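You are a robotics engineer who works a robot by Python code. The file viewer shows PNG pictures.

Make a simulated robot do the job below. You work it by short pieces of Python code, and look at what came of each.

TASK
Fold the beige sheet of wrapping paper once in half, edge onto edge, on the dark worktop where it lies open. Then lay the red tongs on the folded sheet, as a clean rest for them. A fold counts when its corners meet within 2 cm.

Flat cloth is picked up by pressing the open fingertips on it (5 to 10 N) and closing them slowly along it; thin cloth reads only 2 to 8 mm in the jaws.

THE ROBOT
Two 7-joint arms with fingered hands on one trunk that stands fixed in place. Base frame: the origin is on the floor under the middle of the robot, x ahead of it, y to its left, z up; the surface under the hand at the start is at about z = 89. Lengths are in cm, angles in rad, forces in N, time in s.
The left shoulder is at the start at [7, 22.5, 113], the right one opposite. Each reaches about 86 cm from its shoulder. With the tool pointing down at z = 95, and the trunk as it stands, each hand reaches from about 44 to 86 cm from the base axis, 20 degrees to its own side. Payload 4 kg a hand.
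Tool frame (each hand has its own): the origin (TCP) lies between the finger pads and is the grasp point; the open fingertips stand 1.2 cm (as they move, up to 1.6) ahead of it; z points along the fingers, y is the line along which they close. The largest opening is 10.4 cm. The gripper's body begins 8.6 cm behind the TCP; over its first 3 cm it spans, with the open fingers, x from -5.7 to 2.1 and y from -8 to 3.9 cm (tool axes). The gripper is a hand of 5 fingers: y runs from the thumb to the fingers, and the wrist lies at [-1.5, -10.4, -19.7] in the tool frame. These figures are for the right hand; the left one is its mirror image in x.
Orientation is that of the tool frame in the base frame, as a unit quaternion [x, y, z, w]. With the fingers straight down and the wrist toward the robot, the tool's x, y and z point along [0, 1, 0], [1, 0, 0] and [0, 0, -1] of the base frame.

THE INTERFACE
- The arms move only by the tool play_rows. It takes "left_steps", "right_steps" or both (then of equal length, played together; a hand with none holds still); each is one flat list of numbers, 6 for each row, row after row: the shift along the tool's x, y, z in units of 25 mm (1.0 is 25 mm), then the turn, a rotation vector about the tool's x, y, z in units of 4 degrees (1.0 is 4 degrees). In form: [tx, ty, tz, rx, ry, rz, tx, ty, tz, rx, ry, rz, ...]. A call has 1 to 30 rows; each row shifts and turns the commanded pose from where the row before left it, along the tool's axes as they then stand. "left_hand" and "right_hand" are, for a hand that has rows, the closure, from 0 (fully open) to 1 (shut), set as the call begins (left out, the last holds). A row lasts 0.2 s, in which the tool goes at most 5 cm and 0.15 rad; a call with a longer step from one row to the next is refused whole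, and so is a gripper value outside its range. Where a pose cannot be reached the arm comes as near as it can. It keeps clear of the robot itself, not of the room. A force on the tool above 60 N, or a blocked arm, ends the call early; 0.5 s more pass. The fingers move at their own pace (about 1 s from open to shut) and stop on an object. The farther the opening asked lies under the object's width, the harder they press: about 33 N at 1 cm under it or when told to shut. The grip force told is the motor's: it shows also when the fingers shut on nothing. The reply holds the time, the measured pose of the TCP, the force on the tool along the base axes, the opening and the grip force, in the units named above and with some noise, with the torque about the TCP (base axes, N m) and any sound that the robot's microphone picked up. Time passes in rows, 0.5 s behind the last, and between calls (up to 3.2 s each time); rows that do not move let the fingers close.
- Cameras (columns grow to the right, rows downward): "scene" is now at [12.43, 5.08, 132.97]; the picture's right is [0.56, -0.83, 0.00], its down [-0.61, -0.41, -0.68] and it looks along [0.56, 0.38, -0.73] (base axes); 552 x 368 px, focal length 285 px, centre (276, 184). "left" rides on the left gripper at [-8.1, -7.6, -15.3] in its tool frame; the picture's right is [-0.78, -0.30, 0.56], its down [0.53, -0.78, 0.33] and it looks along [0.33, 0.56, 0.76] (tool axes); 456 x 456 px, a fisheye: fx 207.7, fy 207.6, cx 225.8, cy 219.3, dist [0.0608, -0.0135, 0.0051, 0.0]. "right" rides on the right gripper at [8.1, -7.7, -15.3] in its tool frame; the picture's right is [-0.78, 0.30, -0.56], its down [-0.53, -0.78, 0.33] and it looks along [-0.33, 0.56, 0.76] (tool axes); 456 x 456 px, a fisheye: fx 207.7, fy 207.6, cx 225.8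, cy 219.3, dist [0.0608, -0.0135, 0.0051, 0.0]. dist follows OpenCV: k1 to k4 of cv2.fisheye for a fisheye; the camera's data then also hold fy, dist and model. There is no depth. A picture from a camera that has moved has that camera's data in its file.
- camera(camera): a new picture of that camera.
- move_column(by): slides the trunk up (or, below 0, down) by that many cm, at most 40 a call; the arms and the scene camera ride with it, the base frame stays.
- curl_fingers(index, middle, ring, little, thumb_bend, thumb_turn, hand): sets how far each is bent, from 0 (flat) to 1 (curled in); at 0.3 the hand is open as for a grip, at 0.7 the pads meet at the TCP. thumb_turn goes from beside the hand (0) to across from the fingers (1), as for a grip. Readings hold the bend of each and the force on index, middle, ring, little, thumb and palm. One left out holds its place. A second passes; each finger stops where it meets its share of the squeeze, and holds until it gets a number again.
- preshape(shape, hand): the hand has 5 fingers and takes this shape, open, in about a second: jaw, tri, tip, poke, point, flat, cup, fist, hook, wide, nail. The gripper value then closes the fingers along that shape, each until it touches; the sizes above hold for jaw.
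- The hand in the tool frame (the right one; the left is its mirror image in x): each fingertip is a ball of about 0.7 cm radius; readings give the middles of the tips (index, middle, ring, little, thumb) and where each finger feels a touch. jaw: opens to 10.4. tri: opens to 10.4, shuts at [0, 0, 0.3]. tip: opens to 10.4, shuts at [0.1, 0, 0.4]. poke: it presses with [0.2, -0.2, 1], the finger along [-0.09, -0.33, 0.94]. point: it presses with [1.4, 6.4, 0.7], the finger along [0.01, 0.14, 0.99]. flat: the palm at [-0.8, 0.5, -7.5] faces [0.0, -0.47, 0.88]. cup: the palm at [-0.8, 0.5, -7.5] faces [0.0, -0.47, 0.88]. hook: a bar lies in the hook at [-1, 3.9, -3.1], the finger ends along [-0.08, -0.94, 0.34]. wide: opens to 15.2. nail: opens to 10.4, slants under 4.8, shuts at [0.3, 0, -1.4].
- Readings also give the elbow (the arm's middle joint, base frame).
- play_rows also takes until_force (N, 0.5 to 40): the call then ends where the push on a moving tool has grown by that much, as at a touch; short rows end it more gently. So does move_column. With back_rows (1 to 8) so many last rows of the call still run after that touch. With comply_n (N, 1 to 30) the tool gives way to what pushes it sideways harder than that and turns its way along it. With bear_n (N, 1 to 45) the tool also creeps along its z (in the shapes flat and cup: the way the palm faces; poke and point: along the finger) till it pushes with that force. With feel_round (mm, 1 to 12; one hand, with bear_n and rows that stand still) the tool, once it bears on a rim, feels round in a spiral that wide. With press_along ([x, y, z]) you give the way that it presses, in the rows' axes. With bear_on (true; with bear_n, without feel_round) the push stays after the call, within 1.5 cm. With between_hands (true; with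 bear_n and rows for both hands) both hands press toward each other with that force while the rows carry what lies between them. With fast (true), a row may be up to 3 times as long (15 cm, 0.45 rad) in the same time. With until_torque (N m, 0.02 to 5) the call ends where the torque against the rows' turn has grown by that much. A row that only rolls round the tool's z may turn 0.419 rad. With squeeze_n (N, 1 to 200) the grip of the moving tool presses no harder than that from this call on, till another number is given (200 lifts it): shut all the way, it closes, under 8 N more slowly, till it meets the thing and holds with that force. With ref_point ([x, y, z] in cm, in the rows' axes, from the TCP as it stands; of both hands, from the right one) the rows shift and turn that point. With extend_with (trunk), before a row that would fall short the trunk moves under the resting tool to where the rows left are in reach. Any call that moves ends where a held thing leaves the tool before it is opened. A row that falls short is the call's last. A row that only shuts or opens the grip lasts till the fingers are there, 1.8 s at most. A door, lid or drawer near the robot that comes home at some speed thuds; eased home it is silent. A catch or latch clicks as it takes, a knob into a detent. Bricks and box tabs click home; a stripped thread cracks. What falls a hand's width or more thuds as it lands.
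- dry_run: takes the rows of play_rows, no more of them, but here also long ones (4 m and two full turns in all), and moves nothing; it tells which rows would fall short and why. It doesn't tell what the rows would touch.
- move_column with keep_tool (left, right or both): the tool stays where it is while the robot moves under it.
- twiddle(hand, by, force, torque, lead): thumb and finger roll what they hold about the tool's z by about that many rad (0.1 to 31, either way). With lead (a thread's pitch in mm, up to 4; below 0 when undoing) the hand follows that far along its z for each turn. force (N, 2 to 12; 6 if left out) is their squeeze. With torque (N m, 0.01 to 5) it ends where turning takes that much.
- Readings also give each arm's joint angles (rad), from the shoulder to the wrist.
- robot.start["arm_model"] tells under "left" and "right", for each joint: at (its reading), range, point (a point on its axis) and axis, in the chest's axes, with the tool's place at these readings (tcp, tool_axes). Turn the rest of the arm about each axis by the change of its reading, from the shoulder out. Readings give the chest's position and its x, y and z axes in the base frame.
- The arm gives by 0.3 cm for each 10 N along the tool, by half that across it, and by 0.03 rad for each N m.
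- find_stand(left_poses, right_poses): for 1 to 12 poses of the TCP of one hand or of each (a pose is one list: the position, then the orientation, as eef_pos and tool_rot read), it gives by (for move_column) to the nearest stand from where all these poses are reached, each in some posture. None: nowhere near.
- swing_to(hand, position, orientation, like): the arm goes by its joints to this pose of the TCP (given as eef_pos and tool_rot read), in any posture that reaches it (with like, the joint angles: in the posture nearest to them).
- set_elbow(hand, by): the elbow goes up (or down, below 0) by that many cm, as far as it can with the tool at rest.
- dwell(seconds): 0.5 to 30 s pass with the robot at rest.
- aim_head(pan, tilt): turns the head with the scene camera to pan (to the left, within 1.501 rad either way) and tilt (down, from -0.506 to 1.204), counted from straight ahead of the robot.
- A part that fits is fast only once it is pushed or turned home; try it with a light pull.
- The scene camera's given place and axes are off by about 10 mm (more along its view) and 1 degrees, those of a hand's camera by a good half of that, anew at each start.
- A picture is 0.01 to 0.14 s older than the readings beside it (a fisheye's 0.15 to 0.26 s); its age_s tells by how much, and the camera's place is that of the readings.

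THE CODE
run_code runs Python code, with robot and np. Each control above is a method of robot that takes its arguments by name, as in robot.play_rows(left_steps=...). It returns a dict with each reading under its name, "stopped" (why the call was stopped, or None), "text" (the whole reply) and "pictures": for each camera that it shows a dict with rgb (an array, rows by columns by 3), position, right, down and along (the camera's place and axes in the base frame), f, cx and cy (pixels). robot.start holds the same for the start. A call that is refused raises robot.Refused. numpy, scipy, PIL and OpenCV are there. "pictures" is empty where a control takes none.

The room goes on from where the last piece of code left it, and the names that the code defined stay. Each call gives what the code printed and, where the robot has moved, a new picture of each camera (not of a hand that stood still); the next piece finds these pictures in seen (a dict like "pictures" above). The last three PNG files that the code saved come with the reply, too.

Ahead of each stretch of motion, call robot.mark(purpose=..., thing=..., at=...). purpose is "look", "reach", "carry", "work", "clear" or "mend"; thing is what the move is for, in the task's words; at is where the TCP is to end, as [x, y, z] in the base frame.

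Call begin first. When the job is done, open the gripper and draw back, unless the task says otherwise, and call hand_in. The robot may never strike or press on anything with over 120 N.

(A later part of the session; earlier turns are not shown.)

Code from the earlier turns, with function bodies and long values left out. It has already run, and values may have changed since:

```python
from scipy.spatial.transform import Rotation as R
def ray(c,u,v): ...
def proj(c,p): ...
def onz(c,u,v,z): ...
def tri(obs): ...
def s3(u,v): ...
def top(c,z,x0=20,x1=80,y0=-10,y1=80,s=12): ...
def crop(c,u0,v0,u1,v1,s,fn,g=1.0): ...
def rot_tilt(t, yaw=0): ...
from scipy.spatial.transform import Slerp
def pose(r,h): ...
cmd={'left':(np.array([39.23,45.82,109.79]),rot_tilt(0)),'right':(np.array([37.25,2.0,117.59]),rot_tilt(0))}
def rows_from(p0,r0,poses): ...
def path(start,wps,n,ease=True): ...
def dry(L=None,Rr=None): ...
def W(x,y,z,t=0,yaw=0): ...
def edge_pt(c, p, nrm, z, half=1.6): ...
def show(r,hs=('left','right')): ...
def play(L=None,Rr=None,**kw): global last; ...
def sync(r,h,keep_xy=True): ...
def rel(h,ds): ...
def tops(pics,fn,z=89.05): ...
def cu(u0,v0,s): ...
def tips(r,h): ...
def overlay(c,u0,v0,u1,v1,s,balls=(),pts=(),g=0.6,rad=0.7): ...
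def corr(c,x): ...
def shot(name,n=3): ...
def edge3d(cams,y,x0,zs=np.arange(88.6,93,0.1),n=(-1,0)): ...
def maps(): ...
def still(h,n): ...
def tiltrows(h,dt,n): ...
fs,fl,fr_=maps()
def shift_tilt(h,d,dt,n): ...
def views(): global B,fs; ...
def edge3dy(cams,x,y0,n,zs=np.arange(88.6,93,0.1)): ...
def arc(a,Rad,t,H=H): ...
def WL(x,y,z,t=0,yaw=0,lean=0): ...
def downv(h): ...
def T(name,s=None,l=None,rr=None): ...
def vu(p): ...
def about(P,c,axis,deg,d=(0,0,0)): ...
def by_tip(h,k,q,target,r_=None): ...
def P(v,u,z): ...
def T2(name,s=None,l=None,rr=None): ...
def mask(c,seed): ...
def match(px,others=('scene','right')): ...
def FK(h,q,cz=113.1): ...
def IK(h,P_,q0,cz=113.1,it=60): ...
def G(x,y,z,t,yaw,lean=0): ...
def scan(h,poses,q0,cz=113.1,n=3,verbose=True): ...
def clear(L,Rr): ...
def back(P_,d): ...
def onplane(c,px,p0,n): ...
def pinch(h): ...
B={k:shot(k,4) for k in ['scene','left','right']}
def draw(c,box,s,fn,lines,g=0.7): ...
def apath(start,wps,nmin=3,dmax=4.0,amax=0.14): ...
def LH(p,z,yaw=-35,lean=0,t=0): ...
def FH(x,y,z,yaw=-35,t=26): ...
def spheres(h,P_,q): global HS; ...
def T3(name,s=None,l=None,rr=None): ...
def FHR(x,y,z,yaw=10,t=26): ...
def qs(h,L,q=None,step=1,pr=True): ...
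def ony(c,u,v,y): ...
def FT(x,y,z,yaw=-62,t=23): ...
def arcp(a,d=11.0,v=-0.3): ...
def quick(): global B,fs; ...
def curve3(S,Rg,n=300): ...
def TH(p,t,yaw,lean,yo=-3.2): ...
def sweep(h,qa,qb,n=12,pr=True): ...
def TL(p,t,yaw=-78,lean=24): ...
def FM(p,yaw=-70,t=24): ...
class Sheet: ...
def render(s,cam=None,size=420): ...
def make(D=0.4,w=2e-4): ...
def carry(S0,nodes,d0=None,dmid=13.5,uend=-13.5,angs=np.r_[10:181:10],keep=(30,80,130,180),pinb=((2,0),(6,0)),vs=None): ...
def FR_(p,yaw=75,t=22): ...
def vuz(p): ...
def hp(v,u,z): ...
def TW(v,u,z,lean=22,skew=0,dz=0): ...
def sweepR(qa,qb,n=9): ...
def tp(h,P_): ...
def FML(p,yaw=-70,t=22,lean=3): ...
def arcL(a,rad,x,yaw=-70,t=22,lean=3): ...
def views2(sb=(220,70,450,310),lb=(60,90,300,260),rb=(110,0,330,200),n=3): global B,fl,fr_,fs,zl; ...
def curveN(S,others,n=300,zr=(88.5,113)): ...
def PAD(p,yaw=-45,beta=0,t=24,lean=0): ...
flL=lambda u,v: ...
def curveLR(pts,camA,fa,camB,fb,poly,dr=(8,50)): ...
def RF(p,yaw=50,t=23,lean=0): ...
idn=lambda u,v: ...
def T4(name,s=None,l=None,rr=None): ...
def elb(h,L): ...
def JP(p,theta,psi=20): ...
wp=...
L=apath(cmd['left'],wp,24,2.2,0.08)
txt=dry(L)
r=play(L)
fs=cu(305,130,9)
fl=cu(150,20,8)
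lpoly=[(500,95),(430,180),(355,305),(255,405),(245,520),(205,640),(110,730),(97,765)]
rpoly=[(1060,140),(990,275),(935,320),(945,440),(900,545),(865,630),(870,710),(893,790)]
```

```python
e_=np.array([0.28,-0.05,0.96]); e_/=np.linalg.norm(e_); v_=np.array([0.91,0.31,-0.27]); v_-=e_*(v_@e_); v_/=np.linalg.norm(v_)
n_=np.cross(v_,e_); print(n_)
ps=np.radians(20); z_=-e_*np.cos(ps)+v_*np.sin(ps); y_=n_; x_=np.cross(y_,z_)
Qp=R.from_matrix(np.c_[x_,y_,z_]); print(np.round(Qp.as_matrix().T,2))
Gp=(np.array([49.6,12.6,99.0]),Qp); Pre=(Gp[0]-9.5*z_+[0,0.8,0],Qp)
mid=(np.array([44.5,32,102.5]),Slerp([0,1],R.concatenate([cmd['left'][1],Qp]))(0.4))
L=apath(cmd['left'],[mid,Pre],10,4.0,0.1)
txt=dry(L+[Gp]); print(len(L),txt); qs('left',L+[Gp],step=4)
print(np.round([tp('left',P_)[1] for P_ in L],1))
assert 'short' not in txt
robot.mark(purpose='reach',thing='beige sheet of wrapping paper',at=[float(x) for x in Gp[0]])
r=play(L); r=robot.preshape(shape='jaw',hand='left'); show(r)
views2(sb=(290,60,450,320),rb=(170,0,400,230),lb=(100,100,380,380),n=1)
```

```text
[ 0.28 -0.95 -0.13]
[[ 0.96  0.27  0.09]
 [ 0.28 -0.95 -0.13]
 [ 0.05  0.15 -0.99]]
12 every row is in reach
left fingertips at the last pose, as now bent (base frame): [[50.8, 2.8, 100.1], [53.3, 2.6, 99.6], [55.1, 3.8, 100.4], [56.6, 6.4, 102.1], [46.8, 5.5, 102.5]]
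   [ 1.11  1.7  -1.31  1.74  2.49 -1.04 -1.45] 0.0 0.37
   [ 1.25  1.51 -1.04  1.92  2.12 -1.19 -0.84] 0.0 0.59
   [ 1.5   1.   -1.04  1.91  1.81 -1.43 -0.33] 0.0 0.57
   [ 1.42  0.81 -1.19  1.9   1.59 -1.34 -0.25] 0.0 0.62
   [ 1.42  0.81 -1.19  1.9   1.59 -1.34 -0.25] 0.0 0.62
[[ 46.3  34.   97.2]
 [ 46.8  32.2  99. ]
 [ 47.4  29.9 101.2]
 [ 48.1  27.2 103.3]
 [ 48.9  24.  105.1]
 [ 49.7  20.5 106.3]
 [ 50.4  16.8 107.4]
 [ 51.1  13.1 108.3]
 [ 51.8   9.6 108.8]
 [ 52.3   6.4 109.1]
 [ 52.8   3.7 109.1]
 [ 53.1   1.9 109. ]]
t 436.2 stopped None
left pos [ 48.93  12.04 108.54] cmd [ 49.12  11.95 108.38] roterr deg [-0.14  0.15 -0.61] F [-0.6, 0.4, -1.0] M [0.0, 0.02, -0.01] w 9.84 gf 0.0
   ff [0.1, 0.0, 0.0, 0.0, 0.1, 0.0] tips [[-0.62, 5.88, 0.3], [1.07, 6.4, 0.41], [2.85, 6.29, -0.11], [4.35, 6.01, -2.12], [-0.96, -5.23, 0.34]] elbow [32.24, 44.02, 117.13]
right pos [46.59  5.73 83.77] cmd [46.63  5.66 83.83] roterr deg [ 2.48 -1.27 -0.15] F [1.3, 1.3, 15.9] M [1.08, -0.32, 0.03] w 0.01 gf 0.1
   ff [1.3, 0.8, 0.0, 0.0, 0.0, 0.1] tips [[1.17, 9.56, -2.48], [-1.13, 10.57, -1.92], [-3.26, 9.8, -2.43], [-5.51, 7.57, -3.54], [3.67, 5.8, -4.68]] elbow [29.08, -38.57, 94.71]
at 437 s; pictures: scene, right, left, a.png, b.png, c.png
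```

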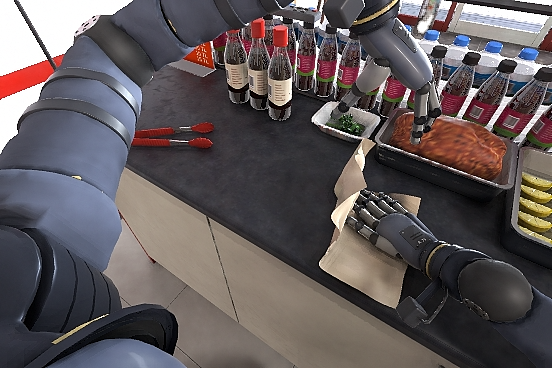

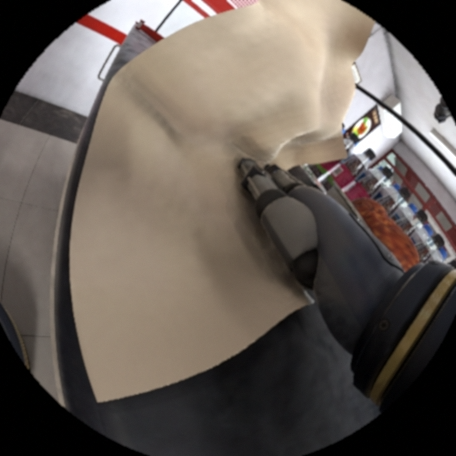

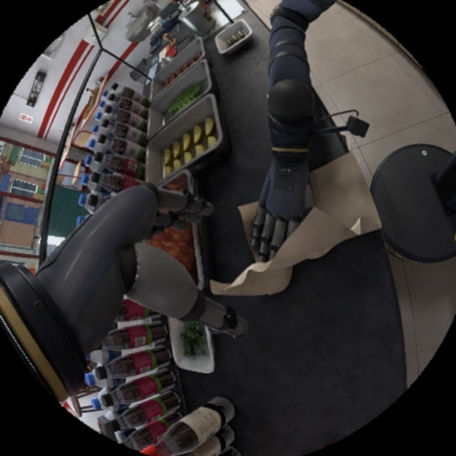

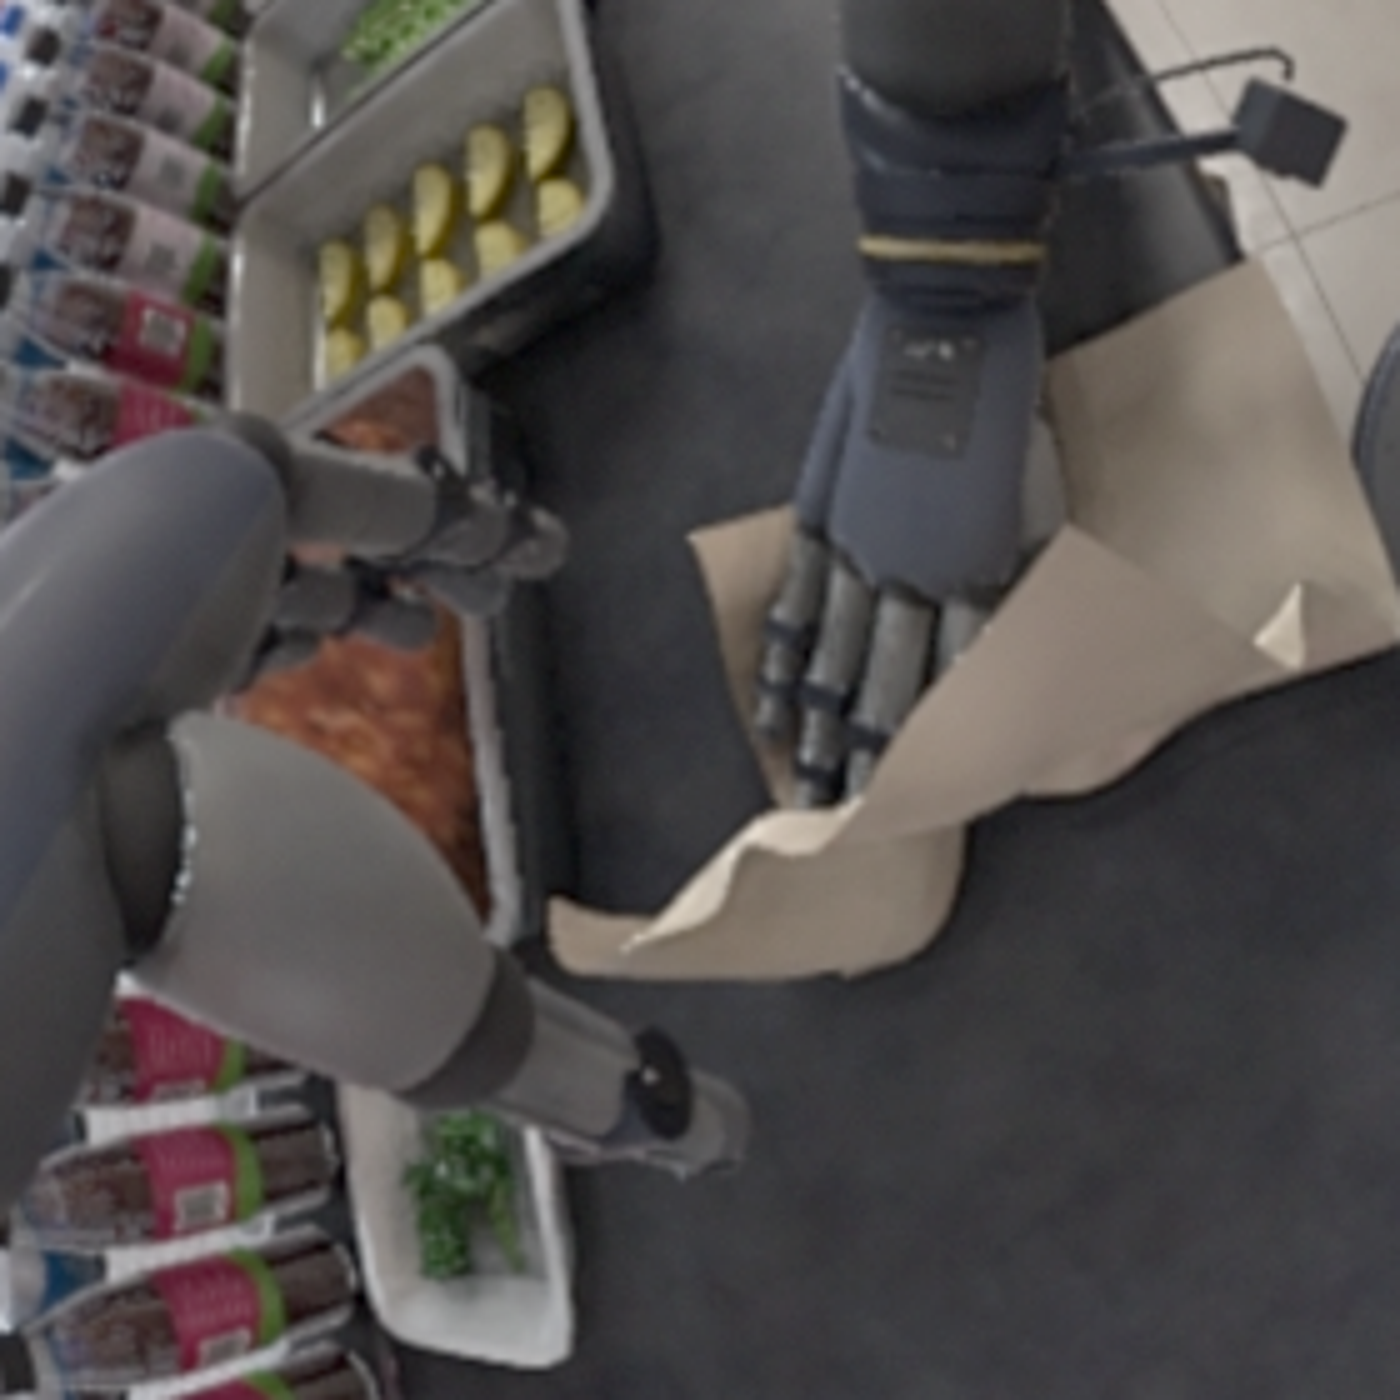

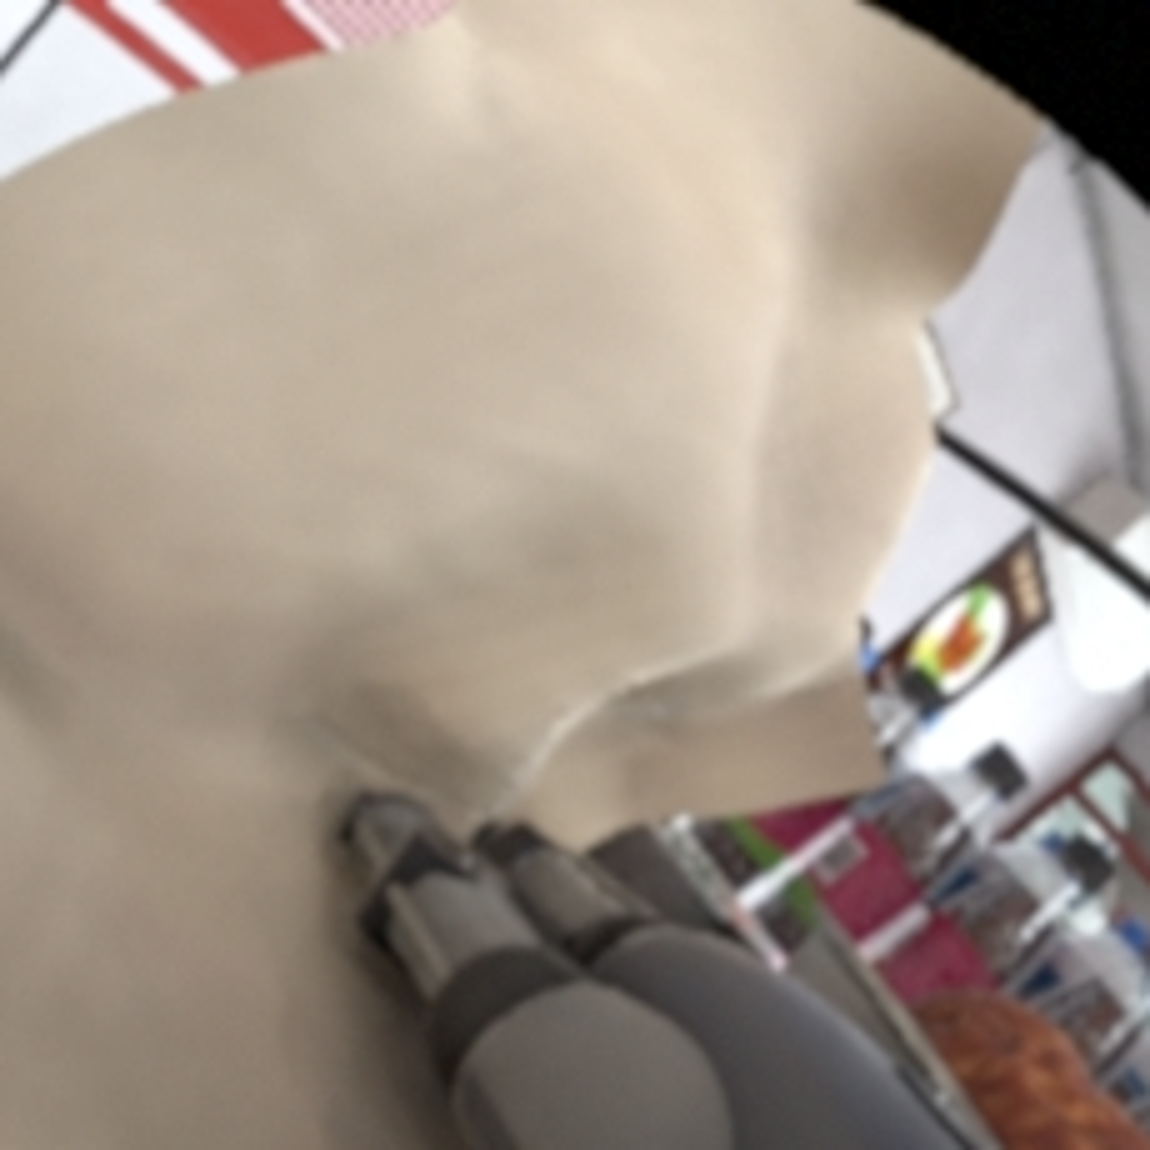

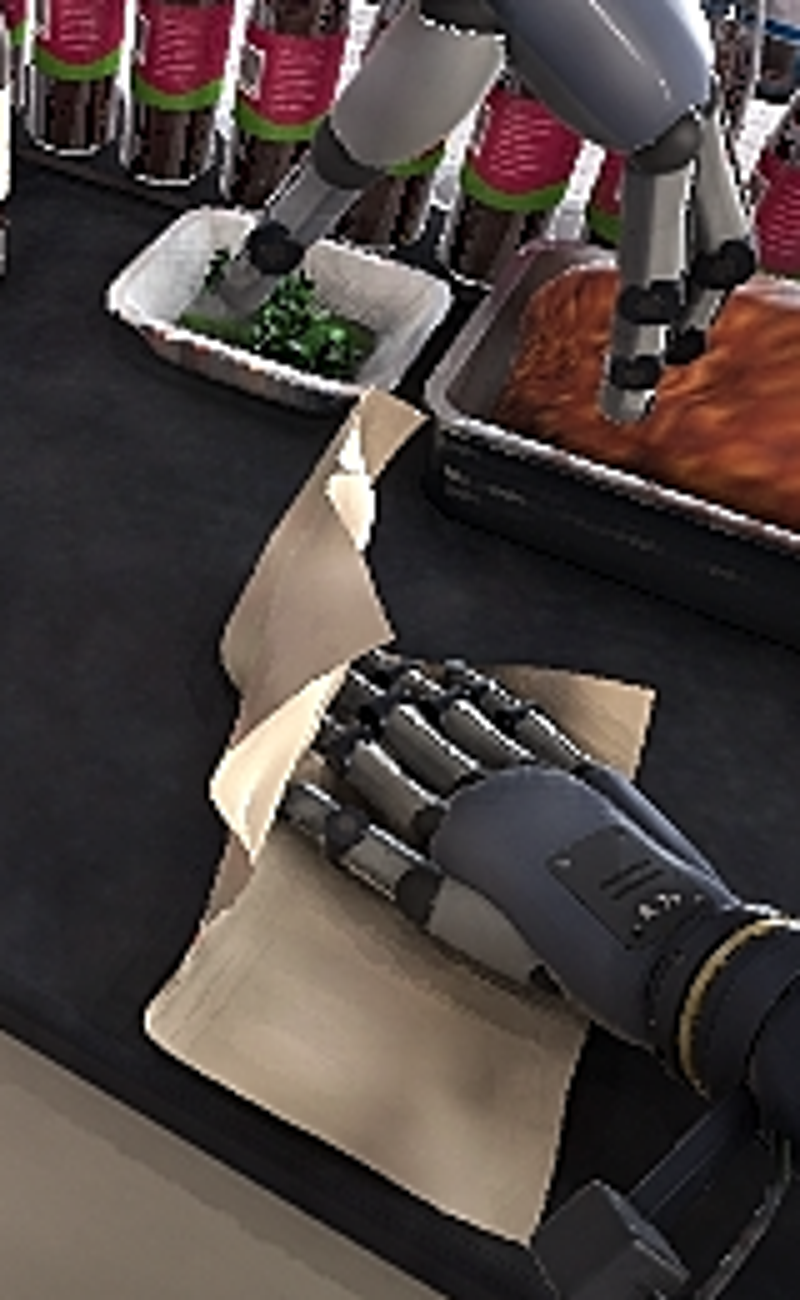

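```python
curveLR([(1070,525),(950,665),(865,795),(830,850),(760,845),(725,890),(690,925),(625,950),(560,965),(550,898)],B['left'],fl,B['right'],fr_,[(1200,-150),(1050,125),(980,265),(925,320),(935,440),(895,545),(858,630),(865,710),(883,785)],dr=(12,40))
Gp=(np.array([49.6,12.7,98.9]),Qp)
L=path(cmd['left'],[Gp],8)
txt=dry(L); print(txt); assert 'short' not in txt
r=play(L,left_hand=0.3,squeeze_n=12); show(r,('left',))
r=play([cmd['left']]*7,left_hand=1.0,squeeze_n=12); show(r); print(r['left_bend'])
views2(sb=(290,80,450,320),rb=(170,0,420,260),lb=(130,130,380,330),n=1)
```

```text
(1070, 525) [40.8  7.7 99.9] 3.6 scene px [399. 802.]
(950, 665) [ 43.7  10.4 102.2] 0.1 scene px [368. 652.]
(865, 795) [ 45.9  12.6 103.1] 1.7 scene px [331. 564.]
(830, 850) [ 46.7  13.6 103.5] 3.2 scene px [316. 527.]
(760, 845) [ 48.6  13.1 102.9] 0.2 scene px [349. 514.]
(725, 890) [ 49.3  14.  103.4] 0.1 scene px [337. 480.]
(690, 925) [ 50.2  14.6 103.8] 0.1 scene px [332. 453.]
(625, 950) [ 53.9  14.9 101.2] 0.0 scene px [349. 451.]
(560, 965) [57.5 15.1 99.6] 0.1 scene px [371. 435.]
(550, 898) [58.5 13.  98.4] 0.4 scene px [424. 464.]
every row is in reach
left fingertips at the last pose, as now bent (base frame): [[50.5, 7.0, 97.8], [52.2, 7.4, 97.8], [53.7, 7.9, 98.4], [55.0, 8.2, 100.4], [47.8, 18.5, 99.5]]
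t 440.4 stopped None
left pos [49.33 12.85 99.  ] cmd [49.6 12.7 98.9] roterr deg [-0.14  0.15 -0.61] F [0.1, 0.6, -1.1] M [0.01, -0.03, -0.01] w 7.3 gf 0.0
   ff [0.0, 0.1, 0.0, 0.0, 0.0, 0.0] tips [[-0.59, 4.38, 0.34], [1.09, 4.35, 0.4], [2.67, 4.45, 0.05], [4.3, 4.62, -1.37], [-0.01, -4.52, 0.35]] elbow [30.68, 45.6, 112.88]
t 444.2 stopped None
left pos [49.37 12.85 99.03] cmd [49.6 12.7 98.9] roterr deg [-0.15  0.16 -0.63] F [0.6, 0.3, -0.8] M [-0.05, -0.01, 0.04] w 0.01 gf 11.7
   ff [0.0, 0.0, 0.0, 0.0, 0.0, 0.0] tips [[-0.45, 0.49, 0.5], [1.09, 0.4, 0.53], [2.62, -0.01, -0.05], [4.28, 0.17, -1.16], [-0.01, -0.86, 0.4]] elbow [30.71, 45.62, 112.77]
right pos [46.58  5.74 83.77] cmd [46.63  5.66 83.83] roterr deg [ 2.48 -1.27 -0.15] F [-0.9, -0.8, 16.8] M [1.08, -0.41, 0.01] w 9.57 gf 0.1
   ff [1.3, 0.9, 0.0, 0.0, 0.0, 0.0] tips [[1.17, 9.56, -2.48], [-1.13, 10.57, -1.92], [-3.26, 9.8, -2.43], [-5.51, 7.57, -3.54], [3.72, 5.85, -4.69]] elbow [28.67, -38.52, 95.25]
[0.67, 0.7, 0.72, 0.72, 0.7, 1.0]
at 445 s; pictures: scene, right, left, a.png, b.png, c.png
```

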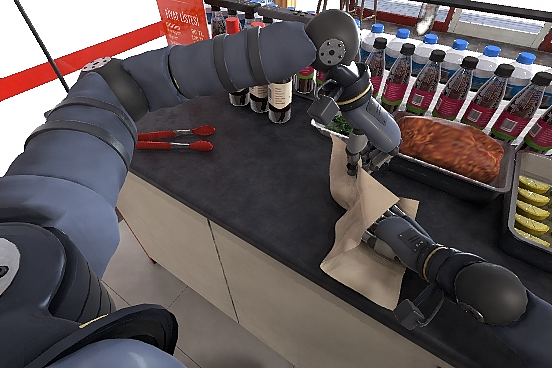

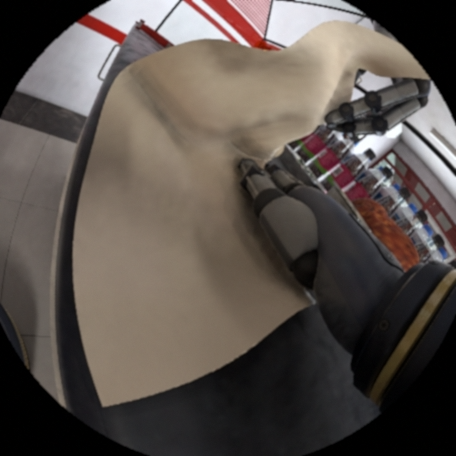

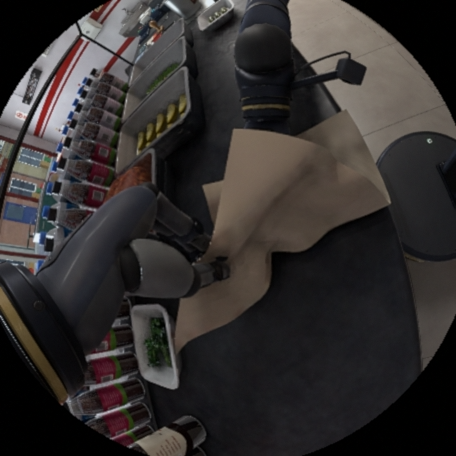

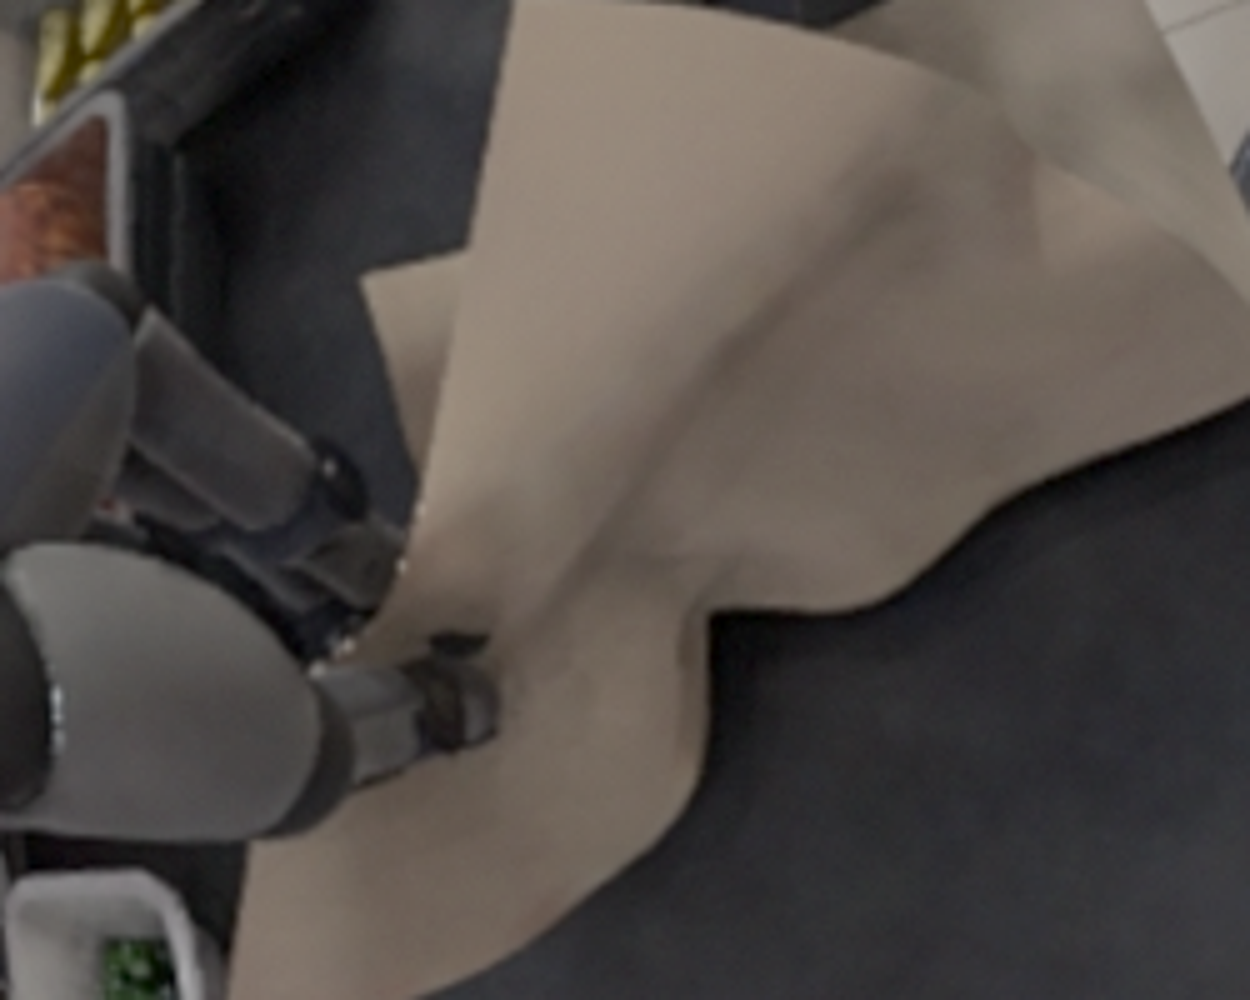

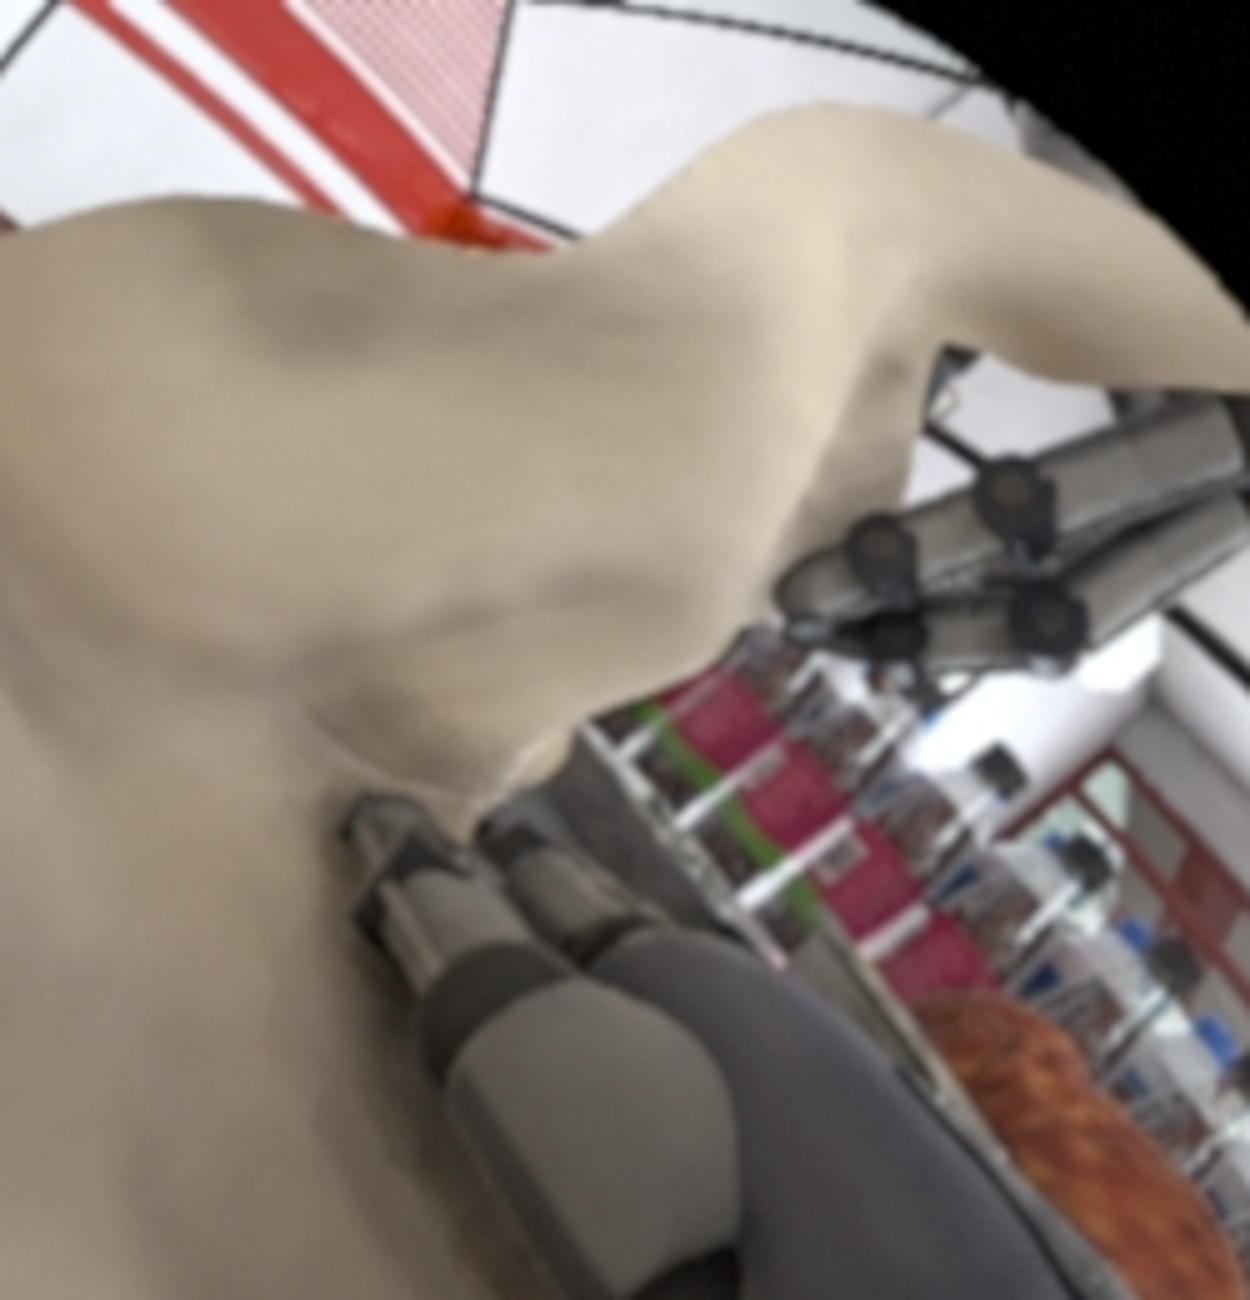

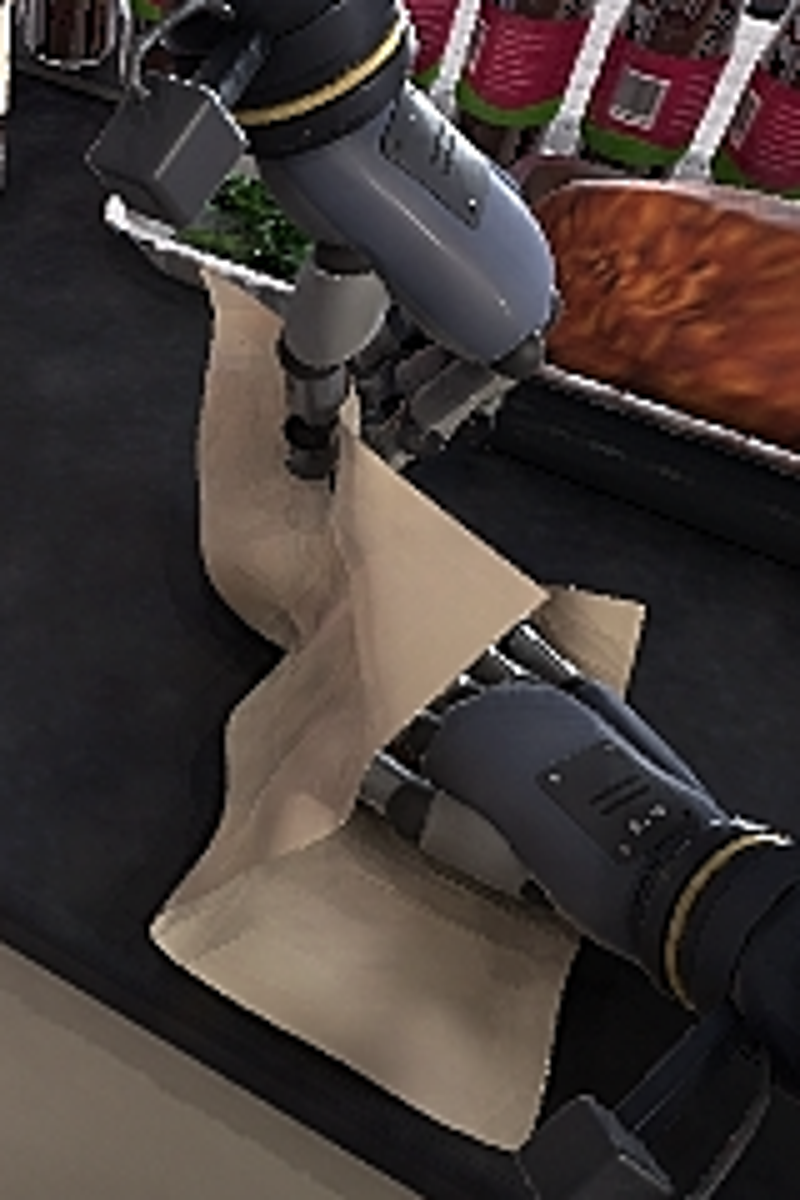

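```python
NLp=T4('NL',fs(547,595),(232.5,128.5),None)
FLp=T4('FL',fs(203,270),(175,354),None)
NRp=T4('NR',fs(522,1150),(346.5,110),(104,407))
FRp=T4('FR',fs(645,607),(202.5,185),None)
le=curveN([(480,540),(410,485),(350,432)],[(B['left'],fl,[(515,-8),(470,250),(420,510),(395,590),(340,660)])])
p0,q0=pose(r,'left')
for nm_,p in [('NL',NLp),('FL',FLp)]+[('e',x) for x in le]: print(nm_,np.round(q0.inv().apply(p-p0),1))
crop(B['left'],150,90,420,380,4,'a.png',0.7); fl=cu(150,90,4); zl=fl
```

```text
NL [ 43.2   4.8 103. ] err 0.4
FL [-100.3  -34.8  222.3] err 1091.5
NR [33.3 -1.1 91.2] err 6.0
FR [53.9  1.5 93.8] err 0.1
(480, 540) [ 44.3   7.1 102.9] [0.1]
(410, 485) [53.7 10.9 95.1] [0.1]
(350, 432) [ 45.7  12.  103.7] [0.6]
NL [-7.7  5.5 -5.5]
FL [-145.5  -11.6 -136.4]
e [-6.   3.6 -4.9]
e [3.3 3.6 3.7]
e [-3.4 -0.8 -5. ]
at 445 s; pictures: a.png
```

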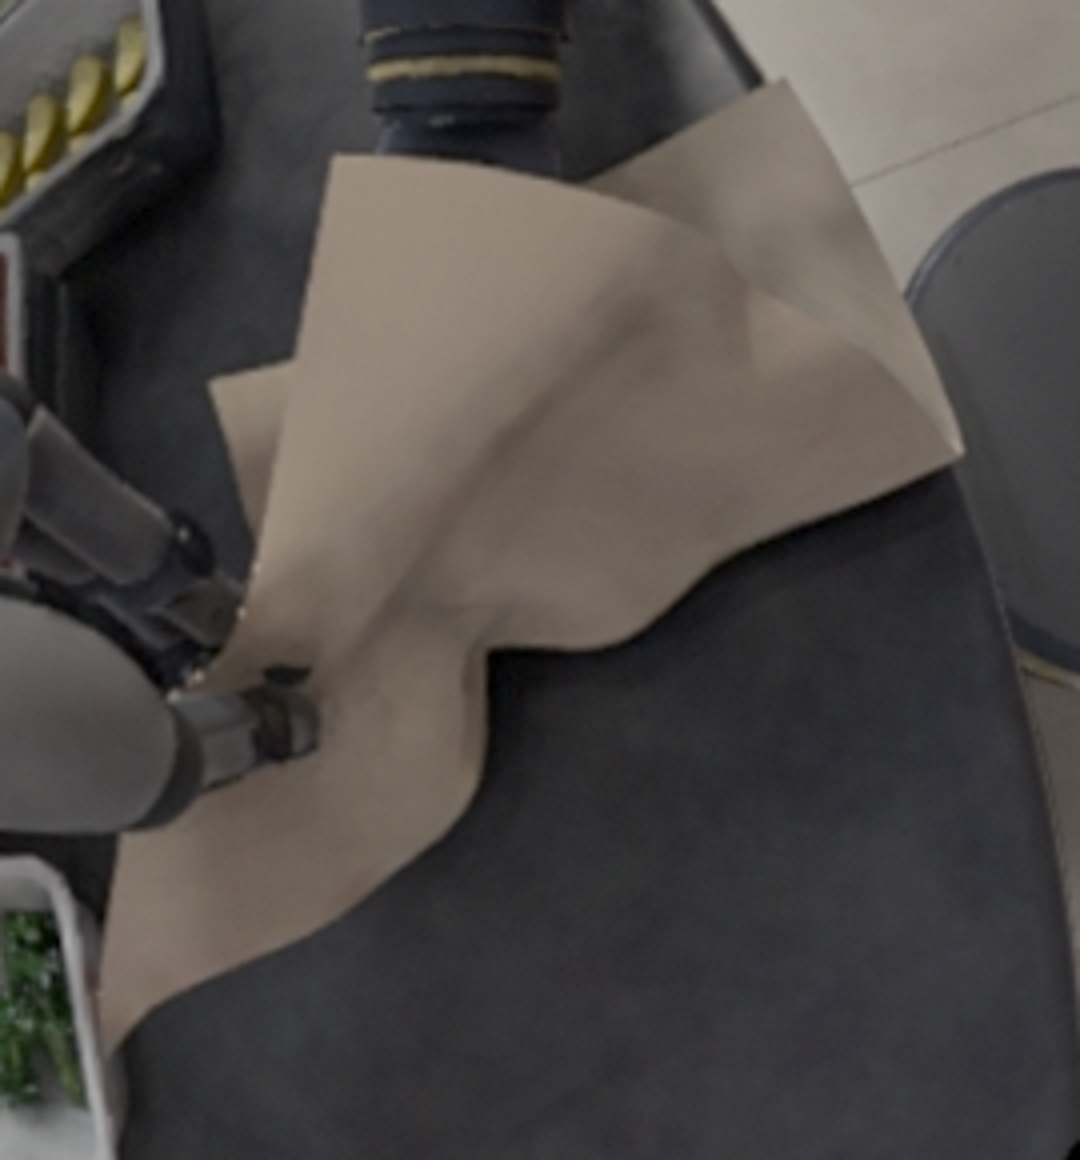

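```python
def on_sphere(c,uv,cen,rad):
    d=ray(c,*uv); o=c['position']-cen; b=o@d; disc=b*b-(o@o-rad*rad)
    return [c['position']+d*(-b+s*np.sqrt(max(disc,0))) for s in (-1,1)]
for rad in (9,10,11):
    for p in on_sphere(B['left'],fl(108,1060),p0,rad)+on_sphere(B['scene'],fs(203,270),p0,rad):
        print(rad,np.round(p,1),np.round(q0.inv().apply(p-p0),1))
print(B['left']['position'],B['scene']['position'])
```

```text
9 [ 48.4  19.  105.6] [ 1.3 -6.9 -5.6]
9 [ 52.9  20.6 102. ] [ 5.7 -6.8 -1.6]
9 [ 47.9  18.5 105.9] [ 0.6 -6.6 -6. ]
9 [ 53.4  20.5 101.6] [ 6.1 -6.5 -1.2]
10 [ 46.7  18.3 106.9] [-0.4 -7.  -7.1]
10 [ 54.7  21.2 100.6] [ 7.4 -6.7 -0. ]
10 [ 46.3  17.9 107.1] [-0.9 -6.7 -7.4]
10 [ 54.9  21.1 100.4] [ 7.6 -6.5  0.2]
11 [ 45.4  17.9 108. ] [-1.7 -7.1 -8.3]
11 [56.  21.6 99.6] [ 8.7 -6.6  1.1]
11 [ 45.1  17.4 108.1] [-2.1 -6.7 -8.5]
11 [56.1 21.5 99.4] [ 8.8 -6.5  1.3]
[ 38.33  15.37 113.59] [ 11.53   4.94 134.5 ]
at 445 s; pictures: none, as the robot has not moved
```

```python
def JP(p,theta,psi=20,roll=0,yaw=0):
    th=np.radians(theta); ps=np.radians(psi)
    e=np.array([0,np.cos(th),np.sin(th)]); y=np.array([0,-np.sin(th),np.cos(th)])
    z=-e*np.cos(ps)+np.array([1,0,0])*np.sin(ps); x=np.cross(y,z)
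    # roll<0 turns the far side toward the top face
    q=R.from_euler('z',yaw,degrees=True)*R.from_rotvec(np.radians(roll)*e)*R.from_matrix(np.c_[x,y,z])
    return (np.array(p,float),q)
cmd['right']=(pose(r,'right')[0]+[0,0,-0.9],cmd['right'][1])
n=14
Rr=path(cmd['right'],[RF((51.6,12.6,91.3),60,18,-2),RF((50.0,8.5,94.0),58,16,0),RF((46.0,3.0,95.5),56,16,0)],n)
L=[cmd['left']]*3+path(cmd['left'],[JP((49.8,17.5,101.0),80,20,0),JP((50.0,24.5,101.0),55,20,-10)],n-3)
txt=dry(L,Rr); print(txt); clear(L,Rr); print(elb('right',Rr),elb('left',L))
assert 'short' not in txt
robot.mark(purpose='mend',thing='beige sheet of wrapping paper',at=[float(x) for x in L[-1][0]])
r=play(L,Rr); show(r)
views2(sb=(230,80,470,330),rb=(50,0,400,400),lb=(100,60,420,380),n=1)
```

```text
every row is in reach
left fingertips at the last pose, as now bent (base frame): [[49.5, 23.8, 100.7], [51.0, 24.0, 101.2], [52.4, 24.7, 102.0], [53.4, 25.3, 103.6], [50.2, 25.0, 100.2]]
right fingertips at the last pose, as now bent (base frame): [[43.4, 3.2, 95.5], [45.9, 2.8, 95.3], [47.1, 0.8, 95.4], [47.7, -2.4, 96.0], [38.9, 1.1, 96.6]]
gap between the arms: [5.8, 5.2, 4.8, 4.8, 5.0, 5.1, 5.9, 7.3, 9.0, 11.2, 13.4, 15.5, 17.3, 18.6] 
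lowest non-tip part: 86.8
([[31.0, -39.0, 99.0], [31.0, -40.0, 101.0], [30.0, -42.0, 102.0], [28.0, -45.0, 104.0], [26.0, -48.0, 104.0], [25.0, -48.0, 105.0]], array([ 1.04,  0.95, -1.32,  2.4 , -2.38,  0.83, -2.56]), np.float64(0.0)) ([[31.0, 45.0, 113.0], [30.0, 46.0, 113.0], [25.0, 50.0, 112.0], [19.0, 53.0, 110.0], [17.0, 53.0, 108.0], [17.0, 53.0, 106.0]], array([ 0.73,  1.2 , -0.65,  1.69,  2.53, -1.13, -1.68]), np.float64(0.0))
t 448.5 stopped None
left pos [ 49.85  24.55 100.99] cmd [ 50.   24.5 101. ] roterr deg [-0.01  0.01 -0.27] F [-0.5, -0.1, 1.0] M [0.01, 0.0, 0.02] w 0.01 gf 12.1
   ff [0.0, 0.0, 0.0, 0.0, 0.1, 0.1] tips [[-0.45, 0.49, 0.5], [1.02, 0.32, 0.57], [2.62, -0.01, -0.05], [4.28, 0.17, -1.16], [-0.01, -0.86, 0.4]] elbow [16.48, 53.4, 109.19]
right pos [39.55 -4.54 90.27] cmd [39.68 -4.4  90.67] roterr deg [-0.17 -0.18 -0.34] F [0.6, 0.7, -0.3] M [0.01, -0.02, -0.01] w 0.02 gf 0.1
   ff [0.0, 0.0, 0.1, 0.0, 0.1, 0.0] tips [[1.31, 9.73, -2.51], [-1.02, 10.6, -2.03], [-3.26, 9.8, -2.43], [-5.51, 7.57, -3.54], [4.03, 5.73, -4.73]] elbow [23.92, -47.73, 101.71]
at 450 s; pictures: scene, right, left, a.png, b.png, c.png
```

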